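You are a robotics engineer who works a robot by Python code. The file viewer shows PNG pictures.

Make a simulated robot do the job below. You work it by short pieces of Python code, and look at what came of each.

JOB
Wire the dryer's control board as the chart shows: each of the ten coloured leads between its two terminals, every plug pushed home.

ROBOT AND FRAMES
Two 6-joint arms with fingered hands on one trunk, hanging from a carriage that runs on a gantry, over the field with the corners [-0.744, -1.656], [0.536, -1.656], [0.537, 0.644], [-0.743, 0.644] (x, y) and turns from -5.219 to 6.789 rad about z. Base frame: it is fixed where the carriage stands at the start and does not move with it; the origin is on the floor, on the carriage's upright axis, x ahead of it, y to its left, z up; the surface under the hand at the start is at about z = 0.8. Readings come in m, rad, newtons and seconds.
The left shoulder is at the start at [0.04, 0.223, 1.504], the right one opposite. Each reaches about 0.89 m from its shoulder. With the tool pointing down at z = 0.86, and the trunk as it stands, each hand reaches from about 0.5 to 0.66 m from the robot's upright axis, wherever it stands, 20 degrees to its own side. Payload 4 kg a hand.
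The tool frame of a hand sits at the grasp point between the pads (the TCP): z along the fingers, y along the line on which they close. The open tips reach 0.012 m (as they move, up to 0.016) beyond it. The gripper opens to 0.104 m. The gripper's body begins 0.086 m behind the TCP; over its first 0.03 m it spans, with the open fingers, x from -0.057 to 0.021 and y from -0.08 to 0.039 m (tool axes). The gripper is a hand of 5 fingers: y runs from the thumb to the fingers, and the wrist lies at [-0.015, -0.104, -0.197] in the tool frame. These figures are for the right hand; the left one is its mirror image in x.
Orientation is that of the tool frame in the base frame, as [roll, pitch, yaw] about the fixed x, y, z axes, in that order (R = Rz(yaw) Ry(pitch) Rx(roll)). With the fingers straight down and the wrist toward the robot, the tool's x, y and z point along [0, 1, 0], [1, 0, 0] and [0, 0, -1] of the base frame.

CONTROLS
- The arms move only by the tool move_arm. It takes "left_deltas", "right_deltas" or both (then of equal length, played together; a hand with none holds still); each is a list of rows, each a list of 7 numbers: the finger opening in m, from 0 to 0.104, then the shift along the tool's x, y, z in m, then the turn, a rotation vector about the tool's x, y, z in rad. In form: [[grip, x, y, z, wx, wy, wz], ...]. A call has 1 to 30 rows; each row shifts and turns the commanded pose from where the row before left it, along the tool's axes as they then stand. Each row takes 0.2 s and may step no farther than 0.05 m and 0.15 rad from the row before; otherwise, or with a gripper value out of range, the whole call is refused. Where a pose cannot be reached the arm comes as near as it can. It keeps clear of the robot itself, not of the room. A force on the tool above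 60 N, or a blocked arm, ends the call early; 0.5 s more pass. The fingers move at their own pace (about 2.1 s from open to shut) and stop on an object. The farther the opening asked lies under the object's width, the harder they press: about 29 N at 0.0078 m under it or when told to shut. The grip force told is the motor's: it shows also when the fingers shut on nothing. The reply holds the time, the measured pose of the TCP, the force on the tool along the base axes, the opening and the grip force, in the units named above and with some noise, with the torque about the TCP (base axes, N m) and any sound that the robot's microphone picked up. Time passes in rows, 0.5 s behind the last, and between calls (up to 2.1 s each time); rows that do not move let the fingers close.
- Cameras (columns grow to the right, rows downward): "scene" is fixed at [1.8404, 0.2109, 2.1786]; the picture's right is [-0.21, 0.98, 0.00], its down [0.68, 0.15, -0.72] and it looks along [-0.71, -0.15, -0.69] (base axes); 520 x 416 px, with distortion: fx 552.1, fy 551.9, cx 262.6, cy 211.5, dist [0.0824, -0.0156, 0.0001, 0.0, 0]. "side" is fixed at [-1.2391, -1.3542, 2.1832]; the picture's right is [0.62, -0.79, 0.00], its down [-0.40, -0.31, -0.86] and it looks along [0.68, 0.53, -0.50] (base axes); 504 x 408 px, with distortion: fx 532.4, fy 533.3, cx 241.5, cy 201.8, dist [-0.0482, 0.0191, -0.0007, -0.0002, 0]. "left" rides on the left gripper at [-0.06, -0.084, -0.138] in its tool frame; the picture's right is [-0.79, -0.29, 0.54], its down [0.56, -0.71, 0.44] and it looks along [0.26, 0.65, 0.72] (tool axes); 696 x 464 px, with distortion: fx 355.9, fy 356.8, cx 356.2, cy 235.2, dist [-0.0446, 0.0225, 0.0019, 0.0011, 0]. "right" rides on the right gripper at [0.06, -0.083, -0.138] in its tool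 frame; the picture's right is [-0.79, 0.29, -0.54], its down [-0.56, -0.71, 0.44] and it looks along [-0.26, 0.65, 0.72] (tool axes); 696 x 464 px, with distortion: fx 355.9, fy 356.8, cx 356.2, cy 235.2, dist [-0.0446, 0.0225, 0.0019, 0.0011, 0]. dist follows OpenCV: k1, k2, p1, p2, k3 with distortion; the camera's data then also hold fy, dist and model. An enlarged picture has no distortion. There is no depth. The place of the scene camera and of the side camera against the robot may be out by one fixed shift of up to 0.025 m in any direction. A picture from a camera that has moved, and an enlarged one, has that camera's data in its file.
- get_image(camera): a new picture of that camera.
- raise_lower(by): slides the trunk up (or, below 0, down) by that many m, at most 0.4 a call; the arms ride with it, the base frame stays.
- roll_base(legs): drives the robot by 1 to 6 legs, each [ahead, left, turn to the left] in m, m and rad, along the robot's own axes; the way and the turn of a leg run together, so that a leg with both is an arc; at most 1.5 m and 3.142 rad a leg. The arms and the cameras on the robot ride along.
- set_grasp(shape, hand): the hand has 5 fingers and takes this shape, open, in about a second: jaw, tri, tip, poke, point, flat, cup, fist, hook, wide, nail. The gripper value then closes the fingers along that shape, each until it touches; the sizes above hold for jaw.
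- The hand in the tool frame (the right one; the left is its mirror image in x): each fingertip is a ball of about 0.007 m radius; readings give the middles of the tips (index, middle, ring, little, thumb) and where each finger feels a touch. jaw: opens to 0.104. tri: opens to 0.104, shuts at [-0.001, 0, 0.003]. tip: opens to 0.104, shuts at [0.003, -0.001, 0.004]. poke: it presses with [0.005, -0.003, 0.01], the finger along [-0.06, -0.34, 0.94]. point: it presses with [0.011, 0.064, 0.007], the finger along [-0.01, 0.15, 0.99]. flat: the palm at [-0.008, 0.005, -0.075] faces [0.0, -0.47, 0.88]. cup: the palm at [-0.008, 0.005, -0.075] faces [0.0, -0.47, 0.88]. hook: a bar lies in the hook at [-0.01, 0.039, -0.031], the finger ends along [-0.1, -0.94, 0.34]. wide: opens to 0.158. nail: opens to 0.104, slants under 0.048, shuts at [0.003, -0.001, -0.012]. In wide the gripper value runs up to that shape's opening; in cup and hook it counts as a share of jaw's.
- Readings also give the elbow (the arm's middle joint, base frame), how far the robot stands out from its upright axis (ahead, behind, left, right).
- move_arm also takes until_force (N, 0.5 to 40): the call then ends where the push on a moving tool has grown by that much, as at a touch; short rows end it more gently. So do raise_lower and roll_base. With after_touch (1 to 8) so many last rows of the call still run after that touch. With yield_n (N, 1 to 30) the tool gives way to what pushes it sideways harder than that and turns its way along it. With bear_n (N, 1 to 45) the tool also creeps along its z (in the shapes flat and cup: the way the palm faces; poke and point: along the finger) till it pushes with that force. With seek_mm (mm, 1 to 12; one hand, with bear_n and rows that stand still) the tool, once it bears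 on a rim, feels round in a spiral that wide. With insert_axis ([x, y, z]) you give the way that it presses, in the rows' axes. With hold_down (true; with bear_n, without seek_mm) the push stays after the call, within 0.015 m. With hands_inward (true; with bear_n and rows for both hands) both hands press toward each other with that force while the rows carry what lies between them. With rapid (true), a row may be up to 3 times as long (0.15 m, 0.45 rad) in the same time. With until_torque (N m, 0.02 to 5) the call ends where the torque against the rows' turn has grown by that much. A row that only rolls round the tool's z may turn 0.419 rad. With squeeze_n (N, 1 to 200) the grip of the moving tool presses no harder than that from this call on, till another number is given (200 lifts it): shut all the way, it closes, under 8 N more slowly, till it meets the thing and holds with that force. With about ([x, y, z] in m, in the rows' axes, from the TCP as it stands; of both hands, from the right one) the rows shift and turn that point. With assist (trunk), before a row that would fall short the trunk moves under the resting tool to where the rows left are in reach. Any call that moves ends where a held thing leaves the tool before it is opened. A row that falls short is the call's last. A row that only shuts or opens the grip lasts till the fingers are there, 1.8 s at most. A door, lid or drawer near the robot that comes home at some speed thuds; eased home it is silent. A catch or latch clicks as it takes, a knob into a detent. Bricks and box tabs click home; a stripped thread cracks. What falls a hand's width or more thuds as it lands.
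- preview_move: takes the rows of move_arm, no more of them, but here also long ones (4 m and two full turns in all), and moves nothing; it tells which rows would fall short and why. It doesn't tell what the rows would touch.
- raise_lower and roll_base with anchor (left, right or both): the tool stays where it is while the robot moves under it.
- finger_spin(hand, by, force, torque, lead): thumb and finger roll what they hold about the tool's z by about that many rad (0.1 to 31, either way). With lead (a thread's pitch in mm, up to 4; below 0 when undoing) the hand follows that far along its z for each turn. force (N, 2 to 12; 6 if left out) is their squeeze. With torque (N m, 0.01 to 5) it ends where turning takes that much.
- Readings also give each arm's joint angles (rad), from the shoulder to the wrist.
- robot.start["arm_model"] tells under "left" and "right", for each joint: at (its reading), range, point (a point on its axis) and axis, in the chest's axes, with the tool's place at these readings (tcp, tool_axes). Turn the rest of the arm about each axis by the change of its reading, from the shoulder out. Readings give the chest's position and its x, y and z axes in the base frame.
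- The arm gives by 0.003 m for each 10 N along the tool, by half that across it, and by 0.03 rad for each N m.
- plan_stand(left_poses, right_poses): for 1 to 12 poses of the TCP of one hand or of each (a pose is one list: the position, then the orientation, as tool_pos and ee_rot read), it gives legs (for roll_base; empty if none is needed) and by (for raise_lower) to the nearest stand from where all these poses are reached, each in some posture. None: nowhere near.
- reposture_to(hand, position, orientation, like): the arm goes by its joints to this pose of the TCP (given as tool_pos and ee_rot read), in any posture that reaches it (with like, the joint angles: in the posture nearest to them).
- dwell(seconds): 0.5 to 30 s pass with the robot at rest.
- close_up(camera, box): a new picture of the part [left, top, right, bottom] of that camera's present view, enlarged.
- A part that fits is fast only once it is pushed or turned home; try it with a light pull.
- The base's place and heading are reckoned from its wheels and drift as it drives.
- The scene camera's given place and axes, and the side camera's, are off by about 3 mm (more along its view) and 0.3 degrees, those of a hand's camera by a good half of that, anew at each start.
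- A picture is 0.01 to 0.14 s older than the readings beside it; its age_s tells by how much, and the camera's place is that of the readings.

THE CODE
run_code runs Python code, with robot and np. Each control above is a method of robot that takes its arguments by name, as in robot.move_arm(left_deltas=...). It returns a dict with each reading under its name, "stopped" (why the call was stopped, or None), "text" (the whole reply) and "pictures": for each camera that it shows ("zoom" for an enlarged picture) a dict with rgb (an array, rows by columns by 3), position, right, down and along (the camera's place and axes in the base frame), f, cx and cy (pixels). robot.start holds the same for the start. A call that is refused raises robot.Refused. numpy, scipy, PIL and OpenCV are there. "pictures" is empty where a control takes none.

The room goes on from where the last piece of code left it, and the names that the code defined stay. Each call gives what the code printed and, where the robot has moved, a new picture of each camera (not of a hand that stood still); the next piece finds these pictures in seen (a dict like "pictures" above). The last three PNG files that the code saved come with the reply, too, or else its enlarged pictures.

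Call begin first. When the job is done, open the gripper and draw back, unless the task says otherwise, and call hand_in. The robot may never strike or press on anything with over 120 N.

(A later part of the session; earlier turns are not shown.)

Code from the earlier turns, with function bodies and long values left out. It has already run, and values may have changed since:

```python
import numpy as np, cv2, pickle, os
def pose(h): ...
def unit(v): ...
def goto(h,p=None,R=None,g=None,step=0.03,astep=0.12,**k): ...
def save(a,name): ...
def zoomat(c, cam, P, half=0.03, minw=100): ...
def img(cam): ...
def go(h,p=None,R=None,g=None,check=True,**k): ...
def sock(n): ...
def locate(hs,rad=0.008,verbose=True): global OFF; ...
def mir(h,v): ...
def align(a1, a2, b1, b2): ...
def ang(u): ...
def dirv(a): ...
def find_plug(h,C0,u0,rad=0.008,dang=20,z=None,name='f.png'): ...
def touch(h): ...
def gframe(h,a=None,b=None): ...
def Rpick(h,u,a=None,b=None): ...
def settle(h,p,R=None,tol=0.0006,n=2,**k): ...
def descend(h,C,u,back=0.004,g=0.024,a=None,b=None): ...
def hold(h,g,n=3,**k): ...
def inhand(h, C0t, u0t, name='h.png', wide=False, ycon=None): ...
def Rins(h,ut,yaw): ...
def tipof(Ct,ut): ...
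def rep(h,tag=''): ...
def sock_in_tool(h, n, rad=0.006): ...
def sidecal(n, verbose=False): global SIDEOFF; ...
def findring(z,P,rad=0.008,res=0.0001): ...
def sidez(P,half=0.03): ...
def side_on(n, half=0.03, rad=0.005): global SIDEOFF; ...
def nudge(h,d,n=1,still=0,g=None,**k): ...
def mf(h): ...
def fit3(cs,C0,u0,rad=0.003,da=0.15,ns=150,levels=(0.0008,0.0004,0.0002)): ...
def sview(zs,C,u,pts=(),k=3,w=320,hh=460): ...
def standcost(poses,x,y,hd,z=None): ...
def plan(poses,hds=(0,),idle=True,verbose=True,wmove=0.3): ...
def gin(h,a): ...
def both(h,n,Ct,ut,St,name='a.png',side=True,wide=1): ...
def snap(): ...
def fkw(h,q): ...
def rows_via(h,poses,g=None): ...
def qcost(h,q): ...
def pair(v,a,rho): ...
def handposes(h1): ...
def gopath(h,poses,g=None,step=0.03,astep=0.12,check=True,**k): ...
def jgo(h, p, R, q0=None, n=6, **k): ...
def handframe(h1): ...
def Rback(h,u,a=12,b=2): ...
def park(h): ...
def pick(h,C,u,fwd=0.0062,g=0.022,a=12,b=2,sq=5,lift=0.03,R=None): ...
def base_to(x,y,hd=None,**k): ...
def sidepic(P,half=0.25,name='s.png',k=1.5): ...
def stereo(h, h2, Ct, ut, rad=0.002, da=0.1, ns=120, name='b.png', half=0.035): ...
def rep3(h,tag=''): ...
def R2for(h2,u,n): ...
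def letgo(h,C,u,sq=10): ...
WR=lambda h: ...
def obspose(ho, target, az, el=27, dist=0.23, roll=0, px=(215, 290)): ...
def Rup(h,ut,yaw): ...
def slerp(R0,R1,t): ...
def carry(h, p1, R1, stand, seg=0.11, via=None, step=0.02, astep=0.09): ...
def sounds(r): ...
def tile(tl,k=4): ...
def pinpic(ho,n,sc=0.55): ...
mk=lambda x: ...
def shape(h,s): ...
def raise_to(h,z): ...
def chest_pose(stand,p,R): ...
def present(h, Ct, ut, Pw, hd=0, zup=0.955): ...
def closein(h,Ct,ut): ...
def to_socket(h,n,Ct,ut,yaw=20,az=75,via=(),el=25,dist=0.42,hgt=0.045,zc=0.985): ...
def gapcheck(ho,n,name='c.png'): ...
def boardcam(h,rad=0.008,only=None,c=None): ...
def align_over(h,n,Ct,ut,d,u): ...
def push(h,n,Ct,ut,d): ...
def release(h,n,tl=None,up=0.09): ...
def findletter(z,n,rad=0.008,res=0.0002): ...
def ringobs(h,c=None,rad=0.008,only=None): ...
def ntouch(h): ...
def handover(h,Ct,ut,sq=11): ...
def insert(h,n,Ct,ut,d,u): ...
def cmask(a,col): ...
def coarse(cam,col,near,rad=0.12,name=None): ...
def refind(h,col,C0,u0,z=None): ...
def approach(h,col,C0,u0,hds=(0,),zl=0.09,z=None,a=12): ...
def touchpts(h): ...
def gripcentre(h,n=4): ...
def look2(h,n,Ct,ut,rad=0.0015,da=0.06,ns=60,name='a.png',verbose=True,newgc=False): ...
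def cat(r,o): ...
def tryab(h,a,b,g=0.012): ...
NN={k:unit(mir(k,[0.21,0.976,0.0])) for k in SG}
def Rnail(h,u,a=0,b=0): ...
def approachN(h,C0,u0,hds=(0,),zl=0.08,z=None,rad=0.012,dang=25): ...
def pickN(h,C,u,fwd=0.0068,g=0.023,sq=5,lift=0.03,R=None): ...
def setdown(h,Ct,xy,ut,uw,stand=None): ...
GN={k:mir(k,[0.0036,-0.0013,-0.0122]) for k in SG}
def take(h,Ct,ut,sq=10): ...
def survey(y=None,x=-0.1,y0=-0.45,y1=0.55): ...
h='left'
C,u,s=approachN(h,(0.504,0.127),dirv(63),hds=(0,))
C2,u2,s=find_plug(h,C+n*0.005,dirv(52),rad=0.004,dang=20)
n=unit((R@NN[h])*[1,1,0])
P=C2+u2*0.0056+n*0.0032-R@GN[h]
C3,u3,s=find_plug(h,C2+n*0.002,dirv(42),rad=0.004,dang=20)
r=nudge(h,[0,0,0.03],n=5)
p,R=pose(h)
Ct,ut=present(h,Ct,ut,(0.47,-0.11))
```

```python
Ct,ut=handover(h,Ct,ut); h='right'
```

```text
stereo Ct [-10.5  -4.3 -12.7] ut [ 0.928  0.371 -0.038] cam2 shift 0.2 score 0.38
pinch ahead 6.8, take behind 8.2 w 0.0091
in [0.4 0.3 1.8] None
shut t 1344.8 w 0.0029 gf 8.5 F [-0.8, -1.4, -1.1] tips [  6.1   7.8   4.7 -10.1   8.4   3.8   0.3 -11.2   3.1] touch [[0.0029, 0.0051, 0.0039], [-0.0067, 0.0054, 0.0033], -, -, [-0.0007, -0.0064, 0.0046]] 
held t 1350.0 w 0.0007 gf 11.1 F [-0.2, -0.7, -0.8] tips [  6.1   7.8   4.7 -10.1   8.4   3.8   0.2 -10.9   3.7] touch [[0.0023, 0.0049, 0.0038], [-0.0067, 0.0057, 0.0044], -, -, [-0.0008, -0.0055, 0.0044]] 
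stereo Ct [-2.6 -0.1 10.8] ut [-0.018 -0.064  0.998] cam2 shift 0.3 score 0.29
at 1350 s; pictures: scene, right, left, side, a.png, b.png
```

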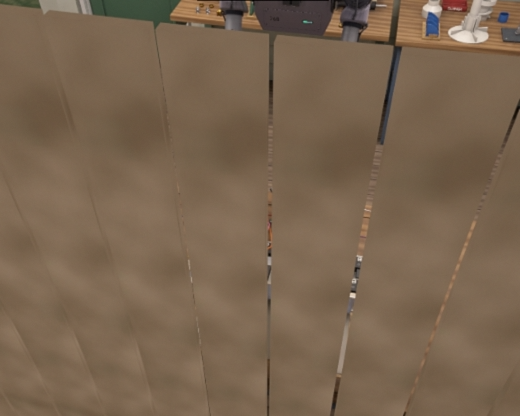

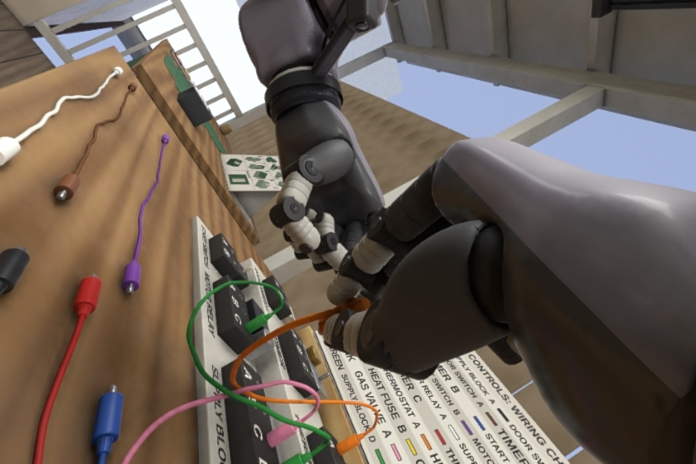

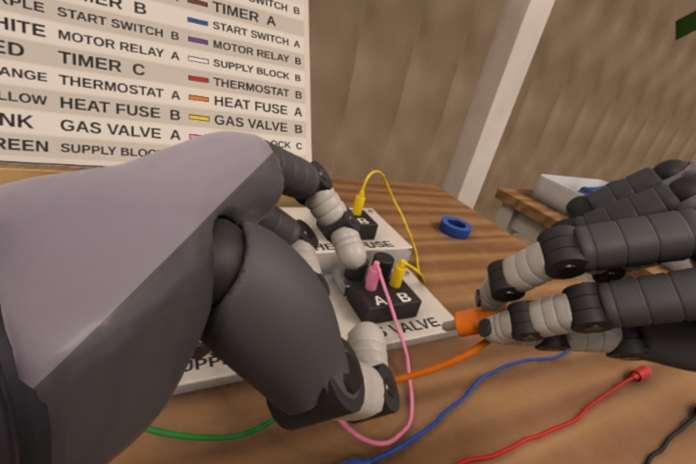

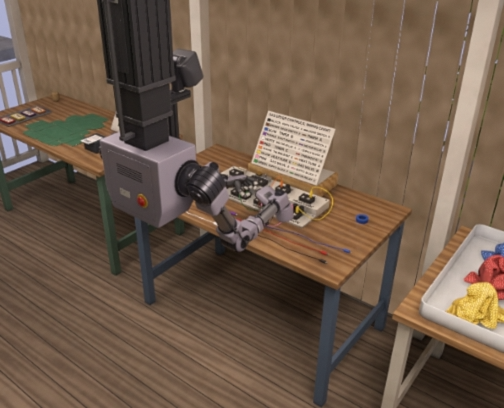

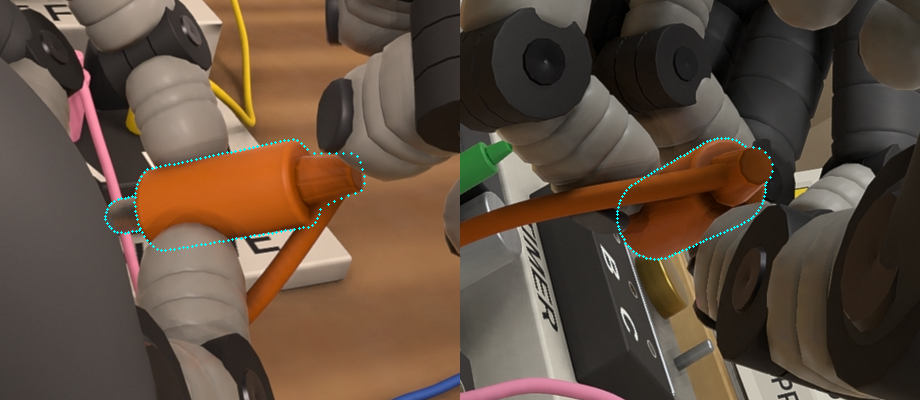

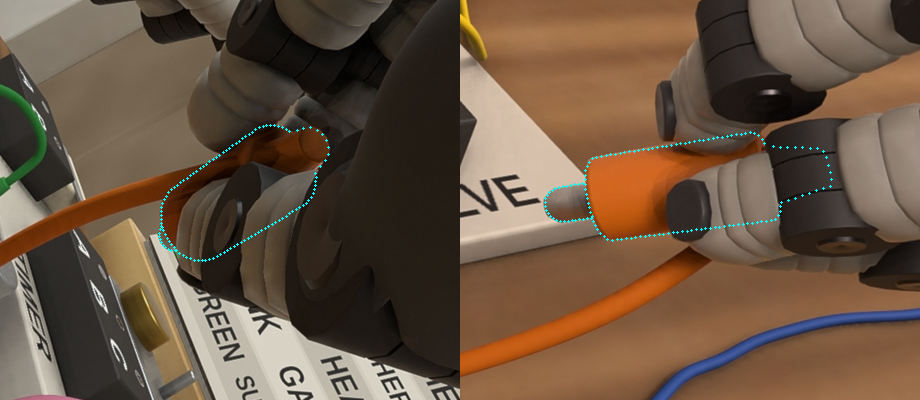

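```python
Ct,ut,d,u=to_socket('right','FuseA',Ct,ut,yaw=14,az=68,el=30,via=[(0.56,-0.25,1.0)],zc=1.0)
```

```text
t 1366.7 w 0.0007 gf 10.9 F [0.3, 0.0, 0.1] tips [  6.1   7.8   4.7 -10.1   8.4   3.8   0.2 -10.9   3.7] touch [[0.0014, 0.0046, 0.0035], [-0.0076, 0.0061, 0.0042], -, -, [-0.0013, -0.0053, 0.0043]] 
locate 5 OFF mm/mrad [-0.3473  0.0751  0.1395 -1.5971] rms 0.09
grip centre [-2.7  1.3  4.2]
look 6 5 axis [-0.016  0.018] tip->socket [ -2.1  -0.8 -45.4] Ct [-3.   0.9 12. ] score 0.29 pen 0.001
at 1369 s; pictures: scene, right, left, side, a.png
```

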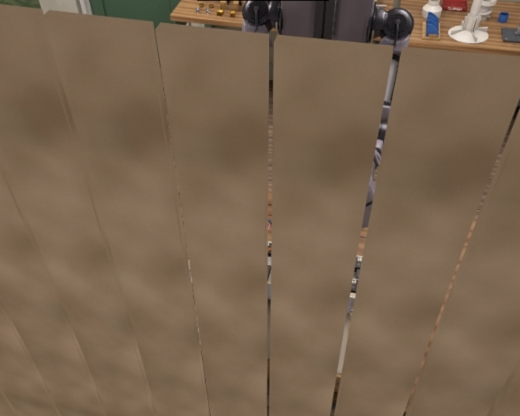

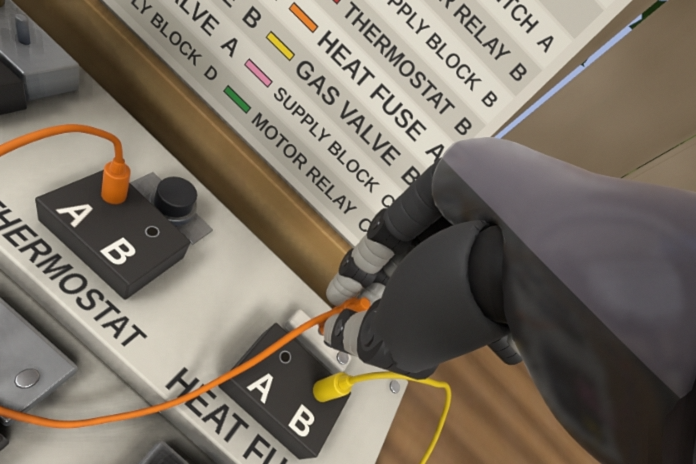

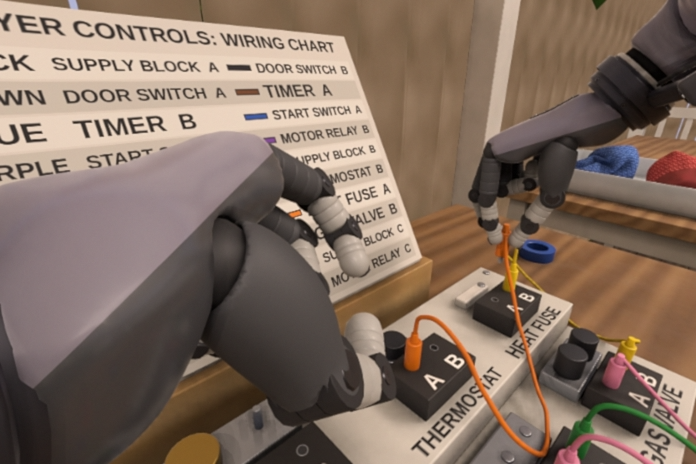

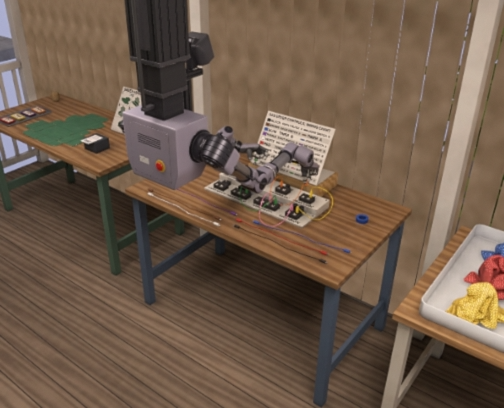

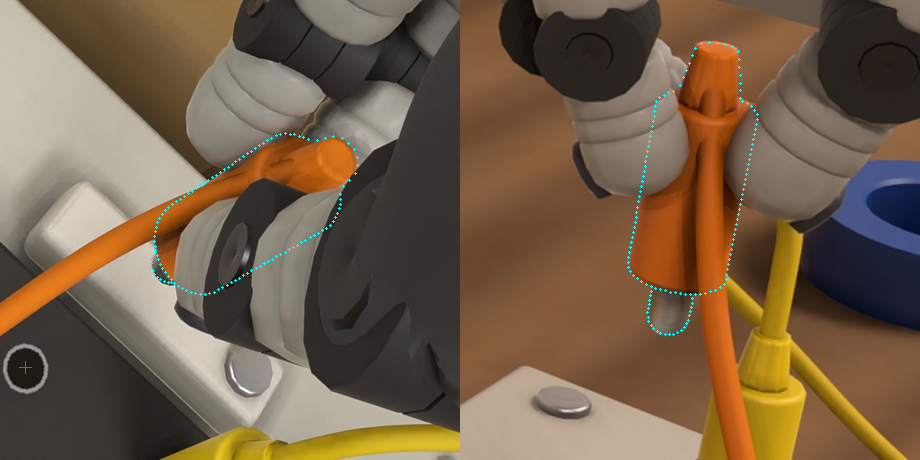

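```python
insert('right','FuseA',Ct,ut,d,u)
```

```text
look 4 5 axis [-0.006 -0.007] tip->socket [  1.    1.1 -19.9] Ct [-3.3  0.9 12.3] score 0.31 pen 0.003
look 4 5 axis [-0.015  0.016] tip->socket [ 0.6 -1.  -8. ] Ct [-3.   0.8 12.2] score 0.32 pen 0.002
look 4 5 axis [-0.009  0.011] tip->socket [-0.2  0.2 -5.4] Ct [-3.   0.8 12.2] score 0.32 pen 0.002
look 4 4 axis [-0.028  0.015] tip->socket [0.1 0.2 1.9] Ct [-2.8  0.7 11.9] score 0.35 pen 0.001
   F [-0.57  0.27  3.45]
look 4 4 axis [-0.047  0.007] tip->socket [ 0.3 -0.2  3.8] Ct [-2.8  0.4 11.3] score 0.33 pen 0.001
   F [-0.74  0.2   7.64]
Fz 2.8 3.5 4.0 5.1 5.9 6.5 7.6 7.6 9.1 11.2 11.1 11.6 13.0 9.6 SNAP F [-0.75  0.1   9.56]
seated at [-2.65  0.09 13.28]
eased [1.4  0.76 2.84]
gap 0.0 mm, lean -0.7 deg, score 0.49, rings 4
at 1396 s; pictures: scene, right, side, a.png, b.png
```

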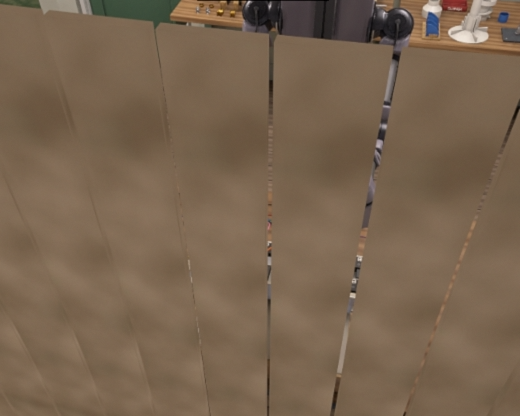

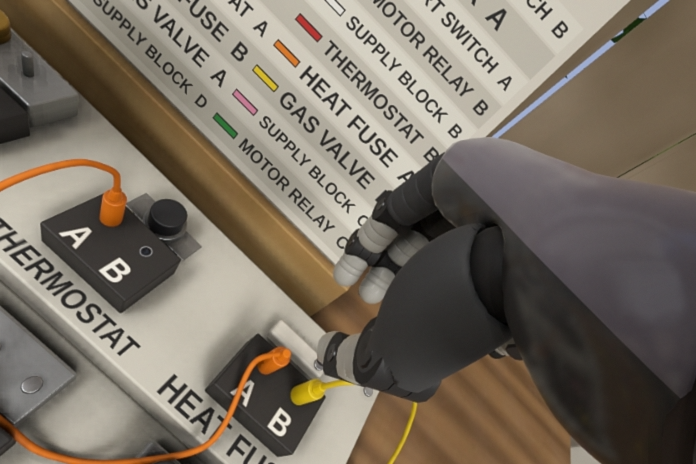

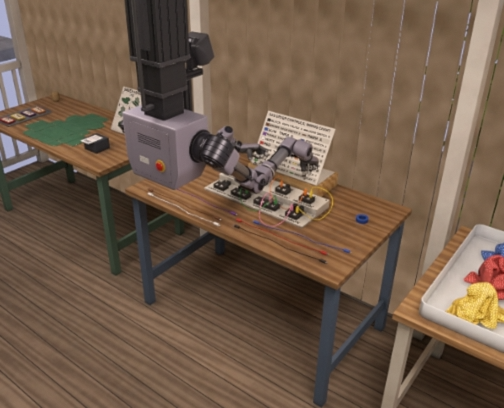

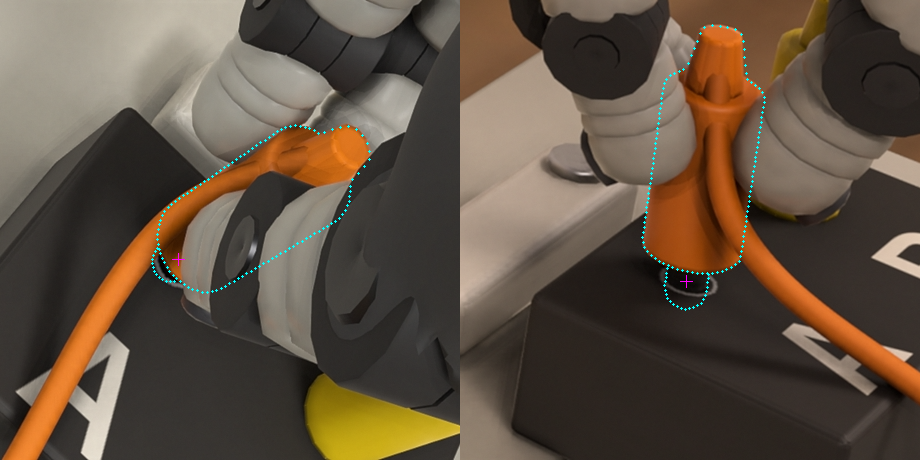

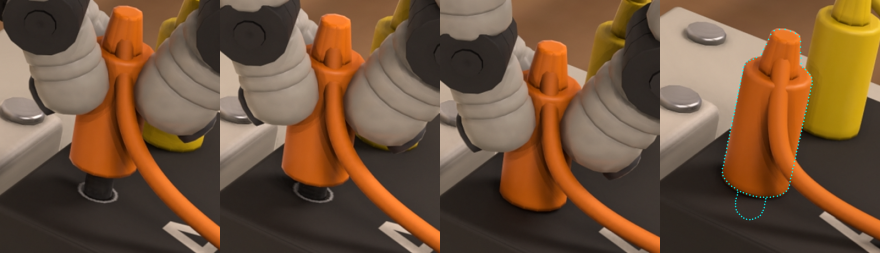

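```python
survey(0.2,-0.02)
c=img('right'); save(zoomat(c,'right',np.array([0.68,-0.03,0.86]),0.12)['rgb'],'b.png')
```

```text
at 1407 s; pictures: scene, right, left, side, a.png, b.png
```

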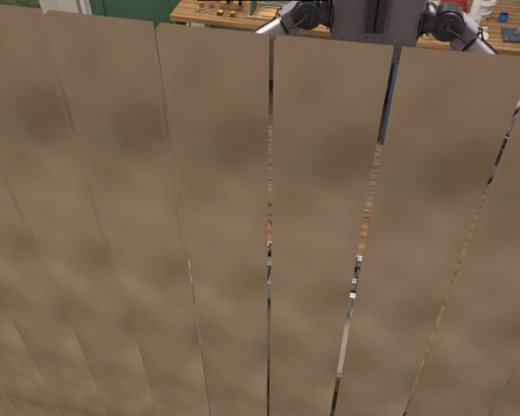

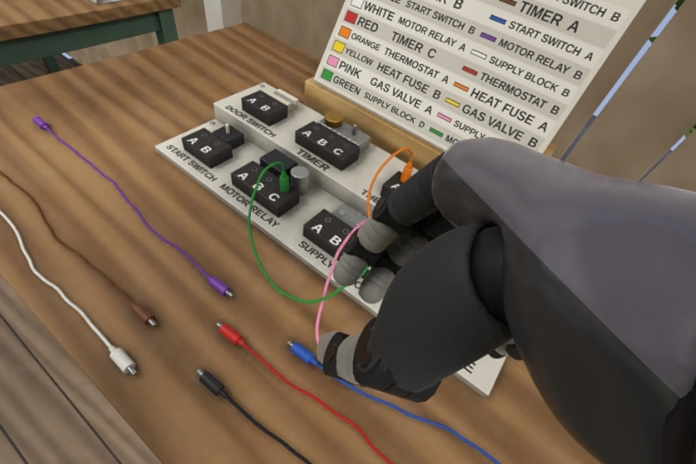

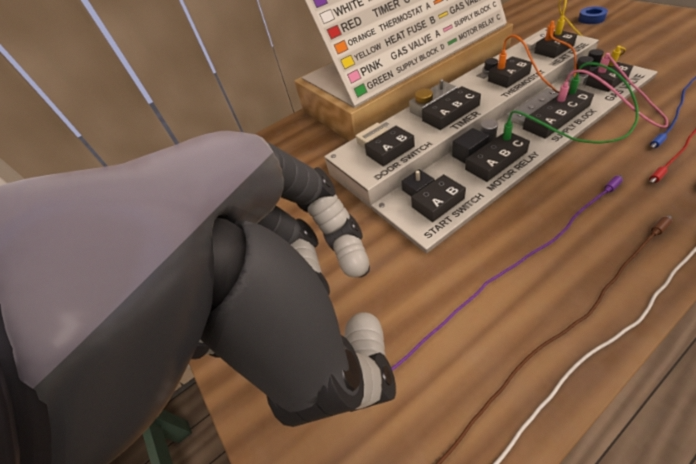

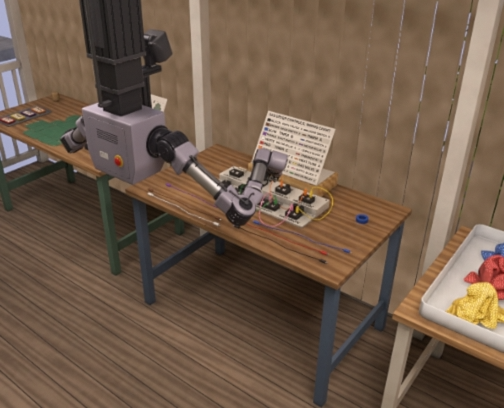

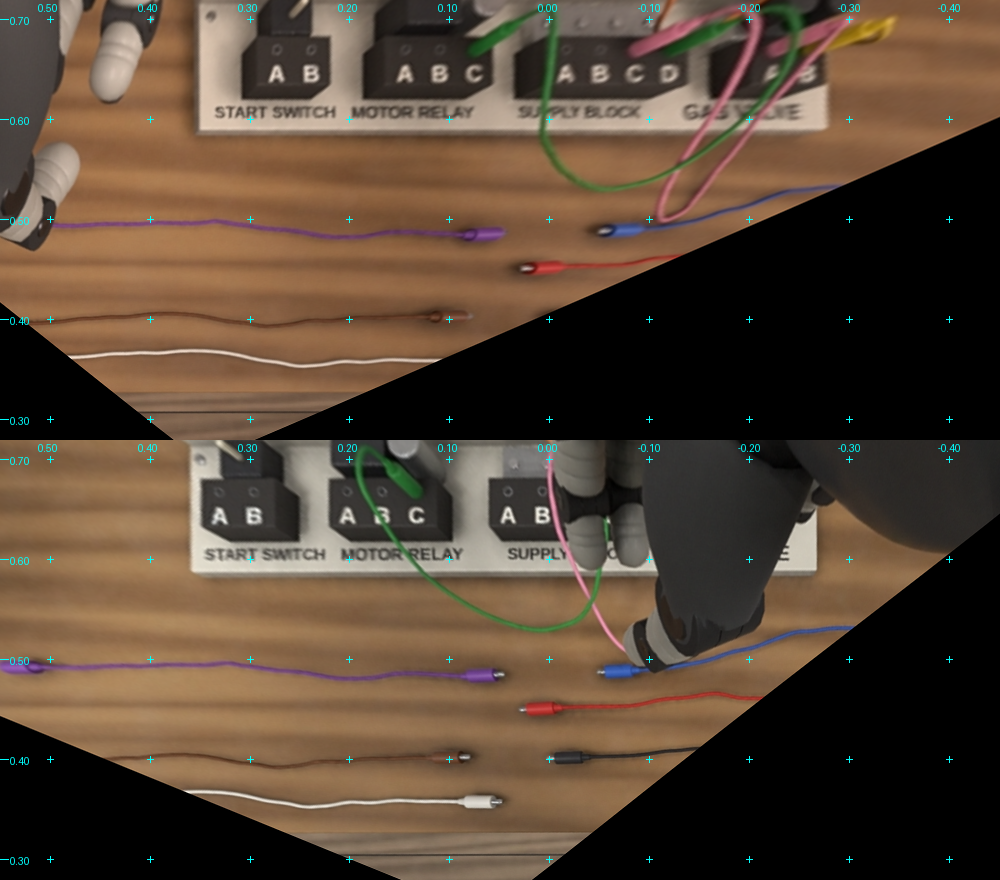

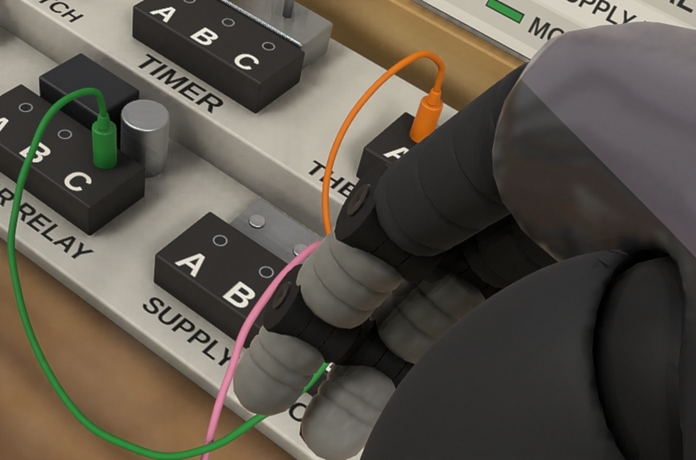

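```python
h='right'
C,u,s=approachN(h,(0.485,0.067),dirv(-88))
```

```text
stand [-0.06  0.46  0.  ]
plug [0.4865 0.067  0.806 ] ang -87.3 score 0.50
at 1422 s; pictures: scene, right, left, side, f.png
```

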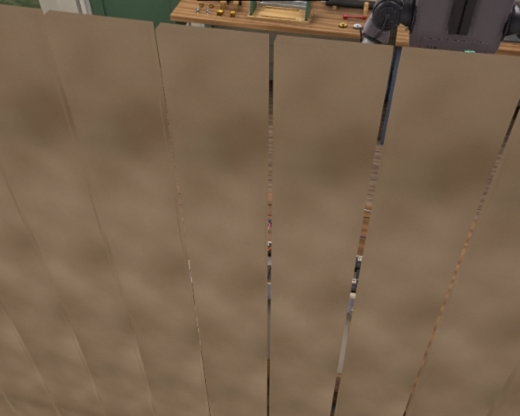

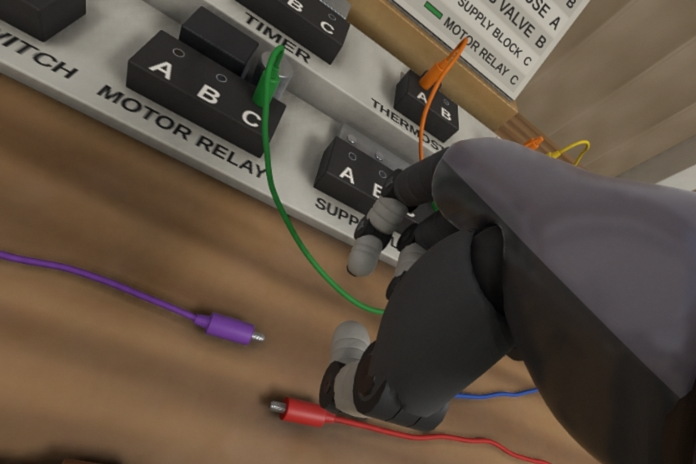

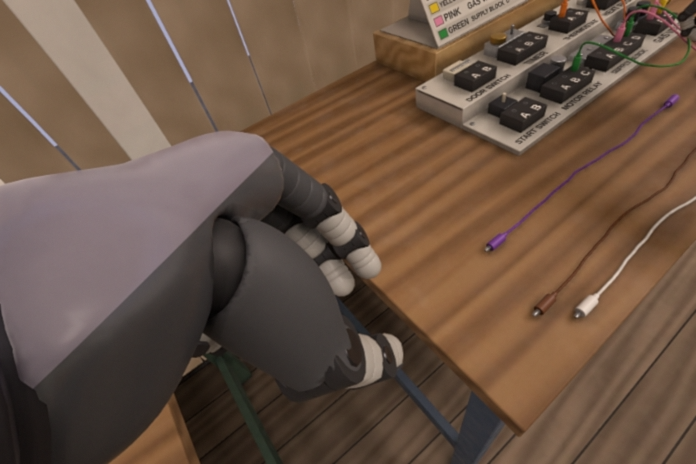

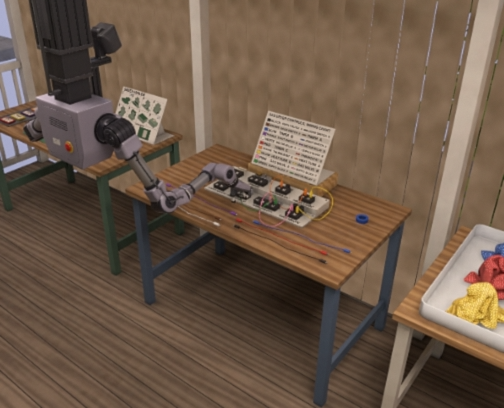

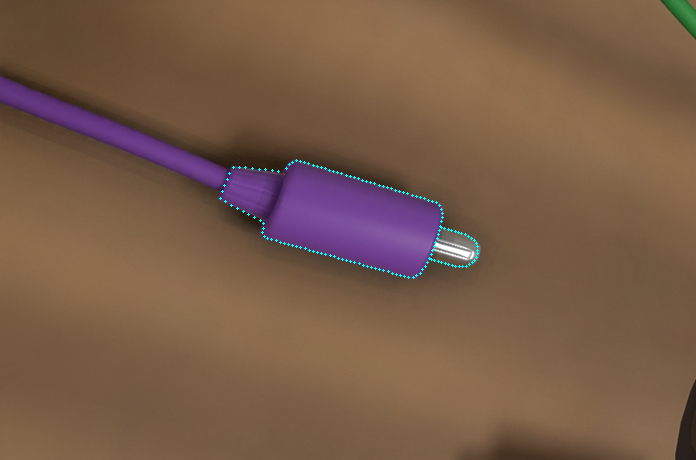

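```python
Ct,ut=pickN(h,C,u,fwd=0.0058)
p,R=pose(h); go(h,[p[0]-0.015,p[1],0.93],R,step=0.012)
Ct,ut=present(h,Ct,ut,(0.47,0.02))
```

```text
down: off [2.1 0.6 2.4] touch [-, -, -, -, [0.0064, -0.0149, -0.004]] stop True
shut t 1430.2 w 0.0088 gf 5.3 F [-1.2, 1.3, 3.0] tips [  7.5   8.7 -12.    0.6 -13.7 -12.7] touch [[0.005, 0.0043, -0.0132], -, -, -, [0.0023, -0.0086, -0.0096]] 
Ct [  9.4  -3.9 -11. ]
lift t 1431.6 w 0.008 gf 5.4 F [0.1, 0.8, -0.6] tips [  7.5   8.7 -12.    0.6 -13.7 -12.7] touch [[0.005, 0.0033, -0.0105], -, -, -, [0.0018, -0.0078, -0.0121]] 
presented t 1451.6 w 0.0078 gf 5.0 F [0.1, -0.8, -0.1] tips [  7.5   8.7 -12.    0.6 -13.7 -12.7] touch [[0.0051, 0.0037, -0.011], -, -, -, [0.0014, -0.0084, -0.0113]] 
stereo Ct [  9.2  -3.7 -10.5] ut [-0.95   0.29  -0.114] cam2 shift -1.7 score 0.43
at 1457 s; pictures: scene, right, left, side, a.png
```

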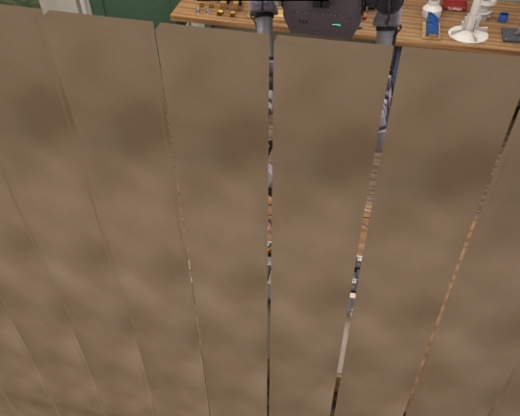

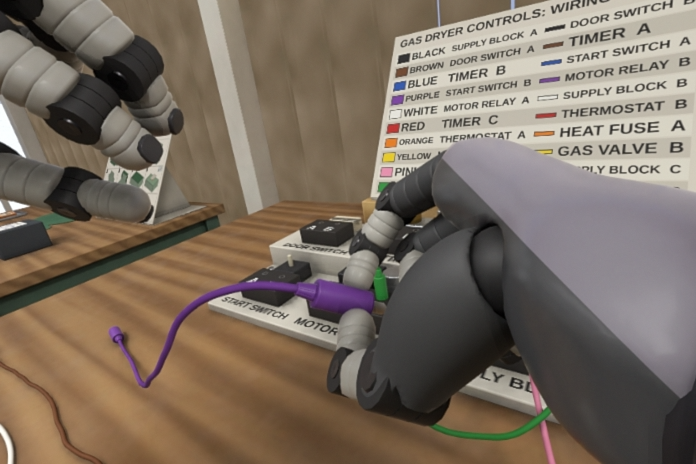

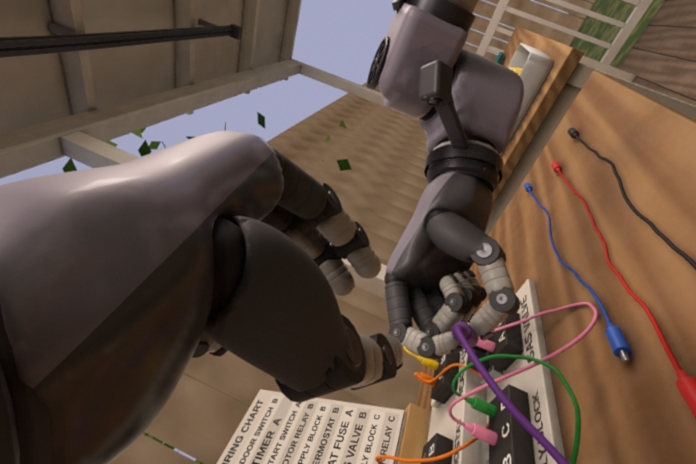

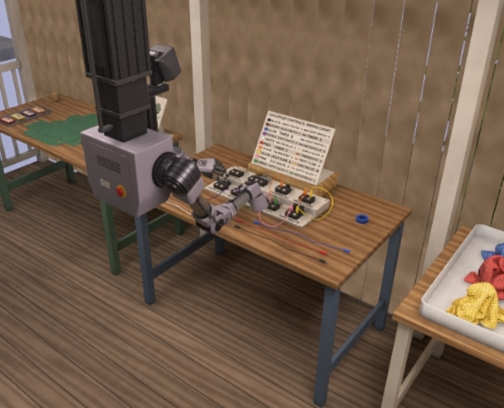

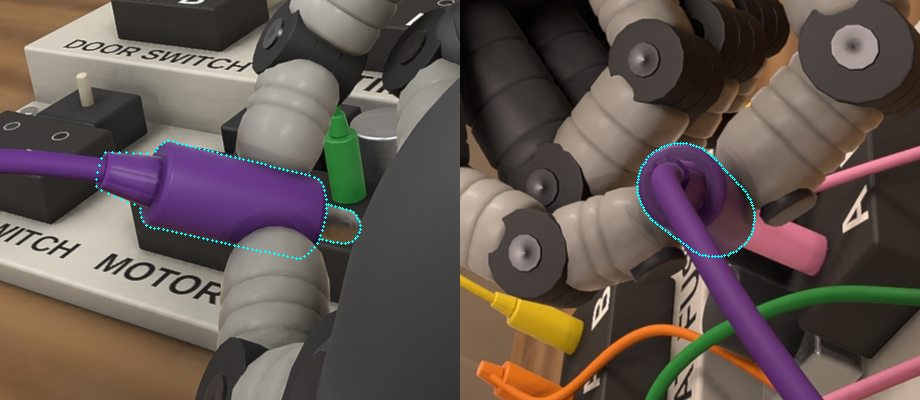

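```python
Ct,ut=handover(h,Ct,ut); h='left'
Ct,ut,d,u=to_socket(h,'RelayB',Ct,ut,yaw=15,az=58,el=28,via=[(0.53,0.12)])
```

```text
stereo Ct [  9.1  -4.5 -10.7] ut [-0.942  0.311 -0.122] cam2 shift -0.6 score 0.38
pinch ahead 5.7, take behind 9.0 w 0.0073
in [ 0.   1.  -0.7] None
shut t 1468.1 w 0.0 gf 6.2 F [-1.4, -0.3, -0.3] tips [ -6.7   5.4   5.5  10.1   3.8   4.6   0.9 -14.7   3.9] touch [[-0.003, 0.0022, 0.0057], [0.0065, 0.0017, 0.0044], -, -, [0.0014, -0.0099, 0.0038]] 
held t 1473.4 w 0.0 gf 7.7 F [0.4, 0.7, -0.8] tips [ -5.8   4.6   4.4  10.1   3.8   4.6   1.4 -15.    3.9] touch [[-0.0024, 0.0018, 0.0041], [0.0064, 0.0009, 0.0052], -, -, [0.0013, -0.0088, 0.0035]] 
stereo Ct [ 1.8 -2.8 14.7] ut [0.107 0.021 0.994] cam2 shift 0.7 score 0.33
 t 1489.6 w 0.0 gf 8.3 F [-0.5, -0.2, 0.6] tips [ -5.8   4.6   4.4  10.1   3.8   4.6   1.4 -15.    3.9] touch [[-0.0026, 0.0021, 0.0045], [0.0064, 0.001, 0.006], -, -, [0.0008, -0.0097, 0.0035]] 
locate 16 OFF mm/mrad [ 0.47   -0.411  -1.6716 -1.2686] rms 0.1
grip centre [ 0.8 -3.1  5. ]
look 13 16 axis [-0.035 -0.055] tip->socket [ -0.6   0.6 -46.9] Ct [ 1.  -2.9 13.8] score 0.37 pen 0.001
at 1492 s; pictures: scene, right, left, side, b.png, a.png
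```

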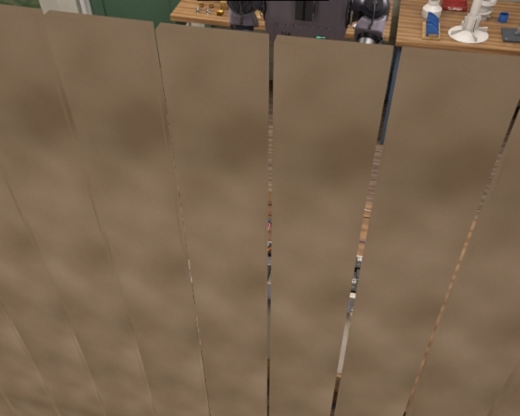

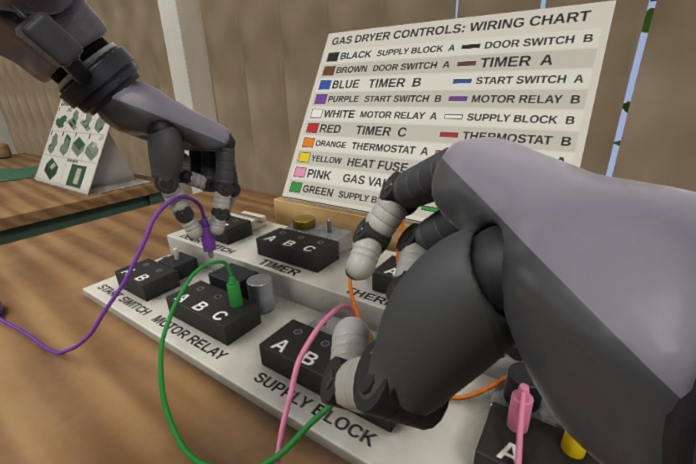

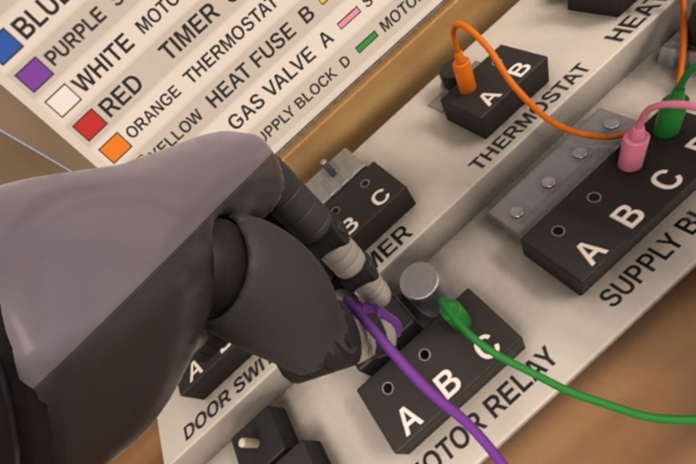

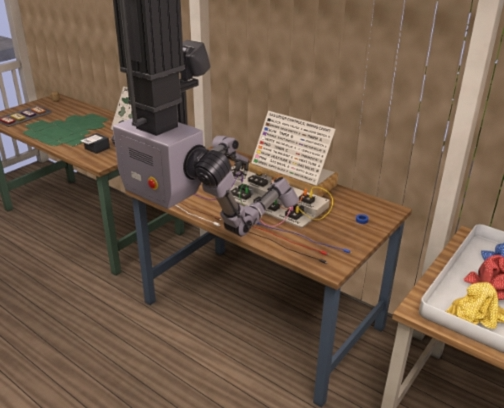

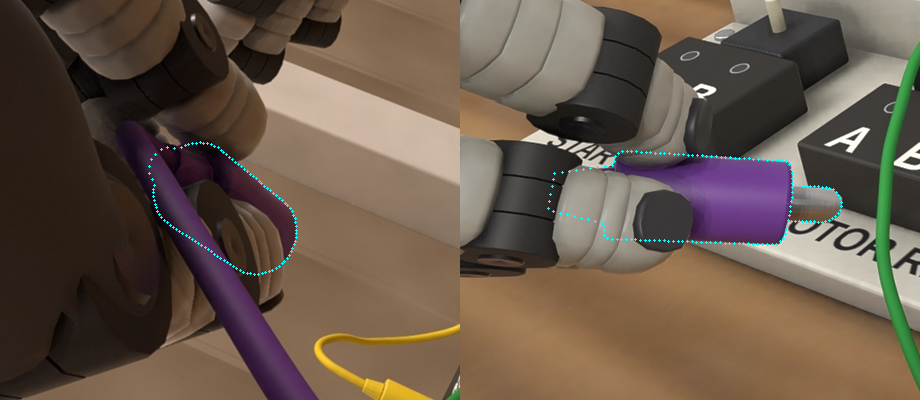

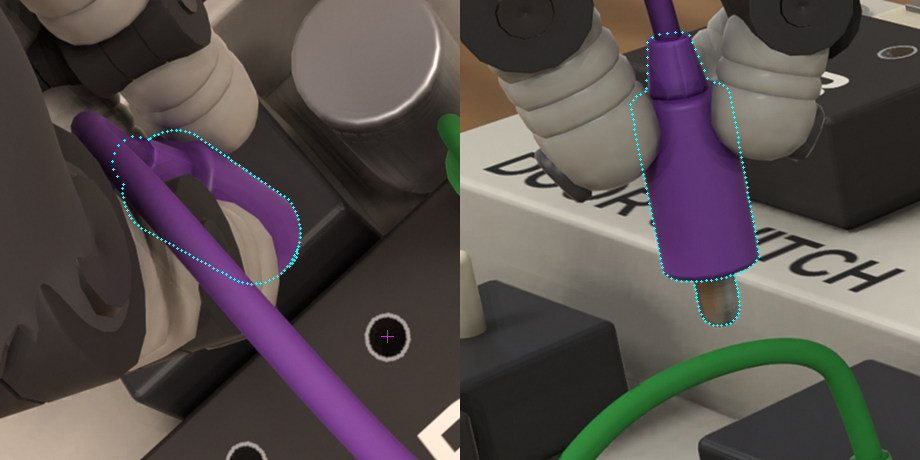

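```python
insert(h,'RelayB',Ct,ut,d,u)
```

```text
look 12 17 axis [-0.    -0.003] tip->socket [ -1.    0.1 -19.9] Ct [ 0.9 -2.9 13.7] score 0.35 pen 0.001
look 10 16 axis [-0.011 -0.018] tip->socket [ 0.4  0.4 -6.9] Ct [ 1.1 -2.8 13.8] score 0.37 pen 0.001
look 10 16 axis [-0.016 -0.024] tip->socket [-0.6  0.4 -5. ] Ct [ 1.1 -2.8 13.7] score 0.36 pen 0.001
look 9 16 axis [-0.011 -0.018] tip->socket [ 0.6  0.5 -4. ] Ct [ 1.1 -3.  13.6] score 0.36 pen 0.000
look 9 16 axis [-0.01  -0.015] tip->socket [-0.9  0.4 -3.1] Ct [ 1.1 -2.9 13.7] score 0.36 pen 0.001
look 10 16 axis [-0.014 -0.025] tip->socket [ 0.6 -0.5 -3.3] Ct [ 1.1 -2.9 13.7] score 0.36 pen 0.001
look 10 15 axis [ 0.01  -0.051] tip->socket [0.3 0.3 2.8] Ct [ 1.4 -4.  13.5] score 0.35 pen 0.008
   F [-0.32 -0.64  4.75]
look 10 16 axis [-0.005 -0.035] tip->socket [0.1 0.2 4.6] Ct [ 1.5 -4.3 13.2] score 0.35 pen 0.010
   F [-0.9   0.    8.47]
Fz 0.7 1.4 1.9 2.6 4.8 4.9 5.5 6.7 8.5 8.8 9.4 10.3 11.8 8.9 SNAP F [-1.43  0.54  8.87]
seated at [-2.26  1.25 10.85]
eased [1.46 1.31 1.74]
gap -0.4 mm, lean -1.1 deg, score 0.48, rings 16
at 1522 s; pictures: scene, left, side, a.png, b.png
```

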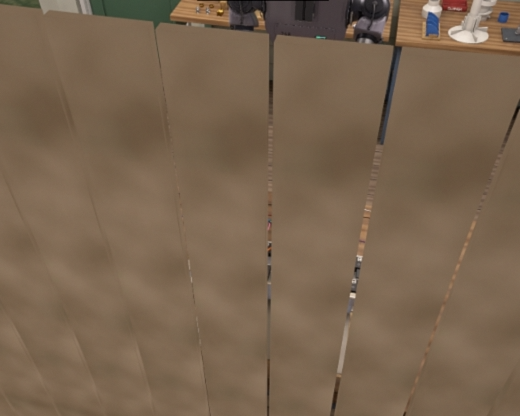

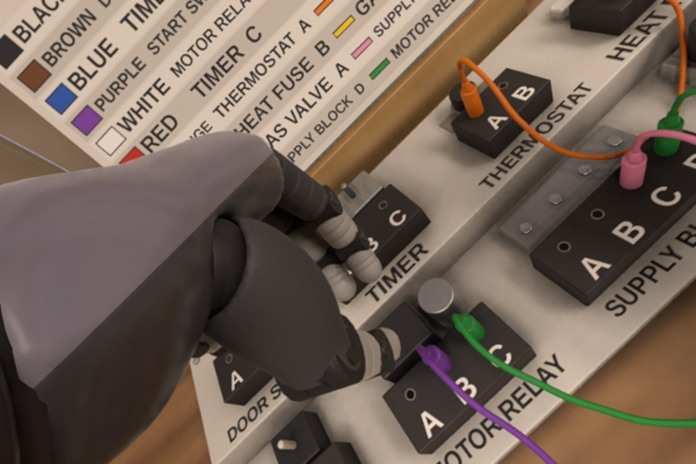

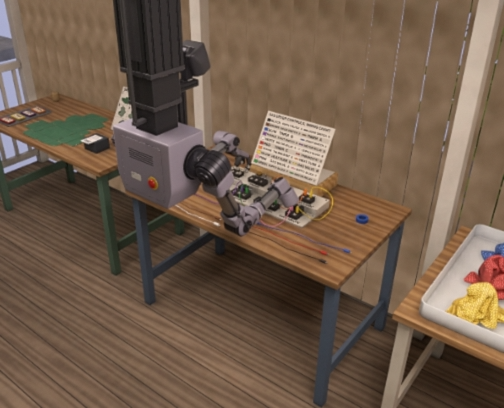

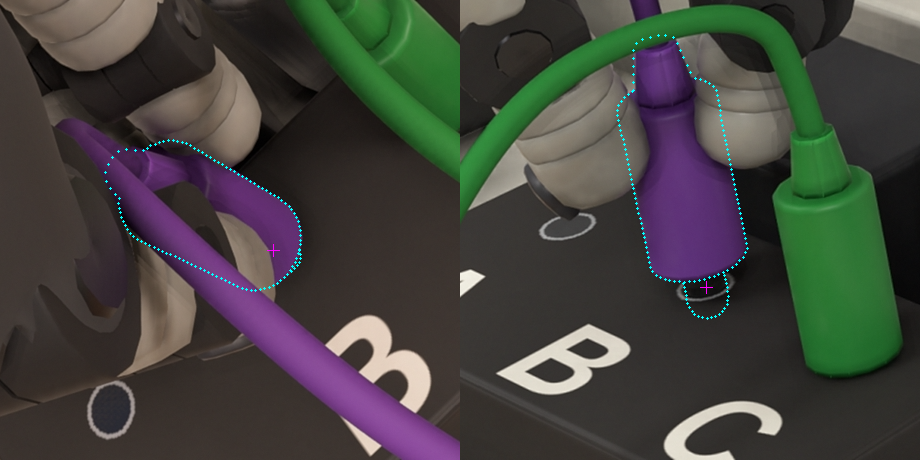

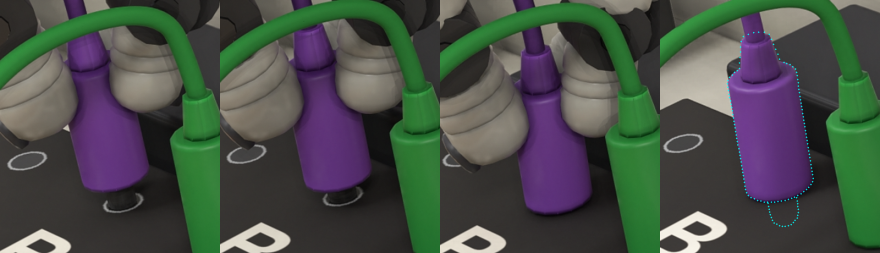

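```python
survey(0.28,-0.1,y0=-0.3,y1=0.7)
```

```text
at 1534 s; pictures: scene, right, left, side, a.png
```

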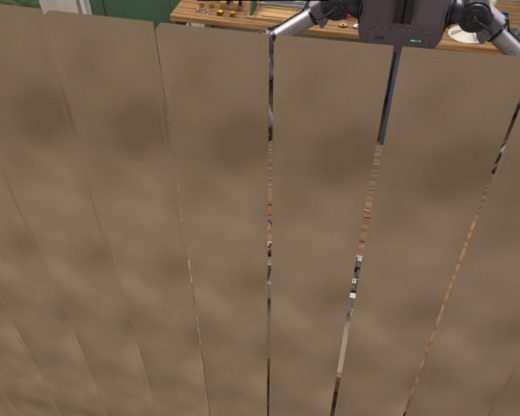

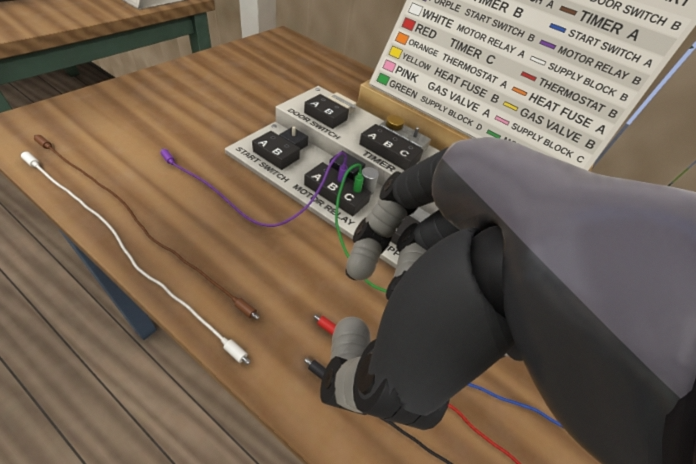

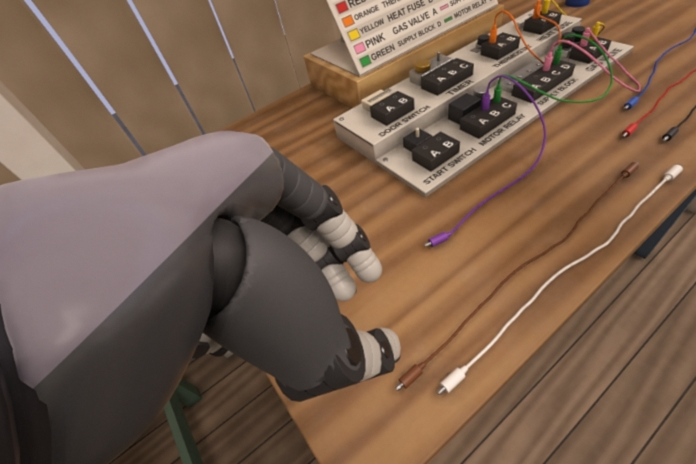

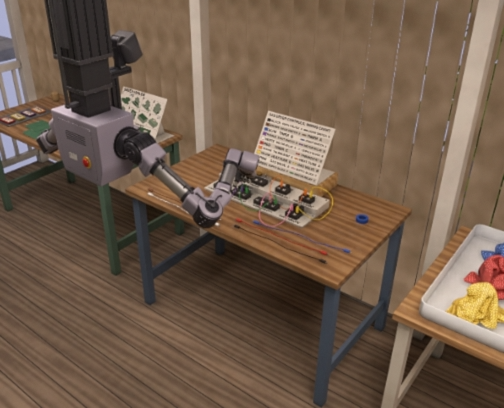

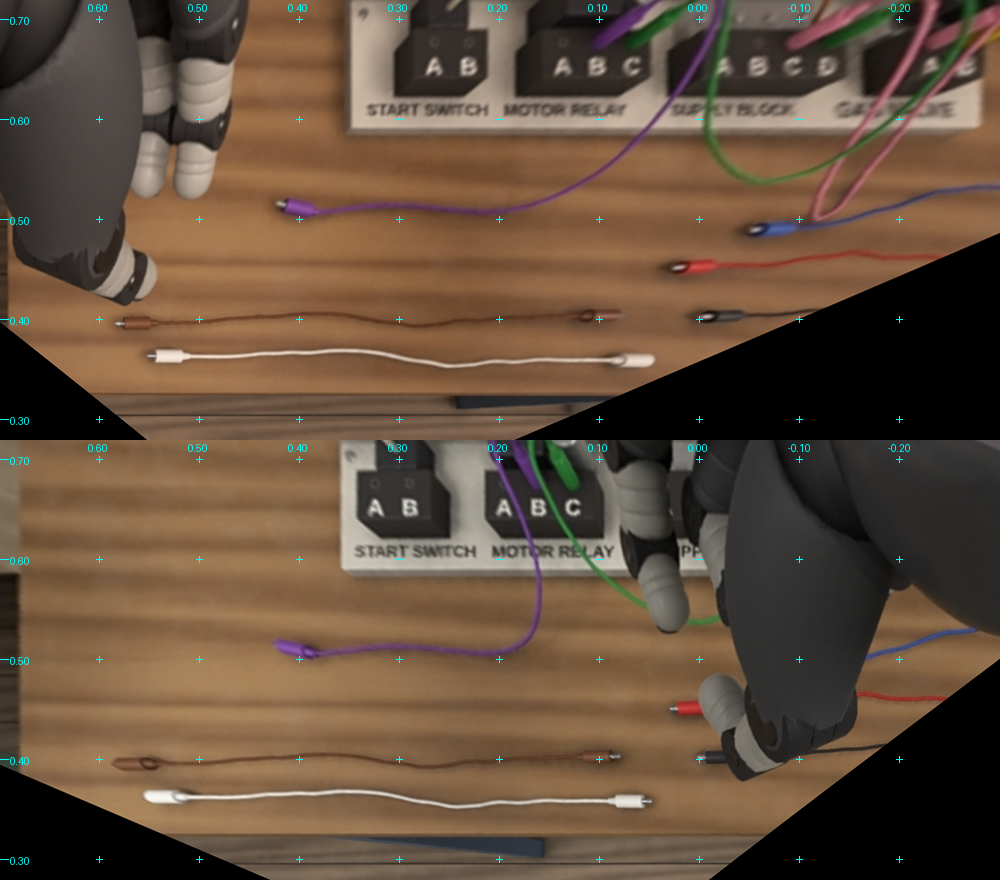

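```python
h='left'
C,u,s=approachN(h,(0.511,0.404),dirv(78))
assert s>0.42
Ct,ut=pickN(h,C,u,fwd=0.0058)
p,R=pose(h); go(h,[p[0]-0.02,p[1]-0.03,0.94],R,step=0.012)
Ct,ut=present(h,Ct,ut,(0.40,0.10))
```

```text
stand [-0.03  0.03  0.  ]
plug [0.5109 0.4032 0.806 ] ang 76.9 score 0.51
down: off [0.9 1.2 1.3] touch [[-0.0095, 0.0149, -0.0055], -, -, -, -] stop True
shut t 1556.8 w 0.0085 gf 5.3 F [0.7, -0.3, 2.7] tips [ -6.9   8.9 -11.7  -0.1 -14.  -14.2] touch [[-0.006, 0.0051, -0.0106], -, -, -, [-0.0024, -0.0088, -0.0123]] 
Ct [ -9.1  -3.3 -11.4]
lift t 1558.2 w 0.0078 gf 5.3 F [0.1, 0.1, -0.1] tips [ -6.9   8.9 -11.7   0.8 -14.4 -12.7] touch [[-0.005, 0.0046, -0.0105], -, -, -, [-0.0019, -0.0084, -0.0116]] 
presented t 1572.7 w 0.0065 gf 5.3 F [-0.3, -0.2, -0.3] tips [ -6.5   8.6 -11.3  -0.2 -14.  -12.5] touch [[-0.0052, 0.0044, -0.0107], -, -, -, [-0.0017, -0.0078, -0.0122]] 
stereo Ct [ -8.9  -3.2 -10.3] ut [ 0.96   0.28  -0.026] cam2 shift -0.8 score 0.45
at 1577 s; pictures: scene, right, left, side, f.png, a.png
```

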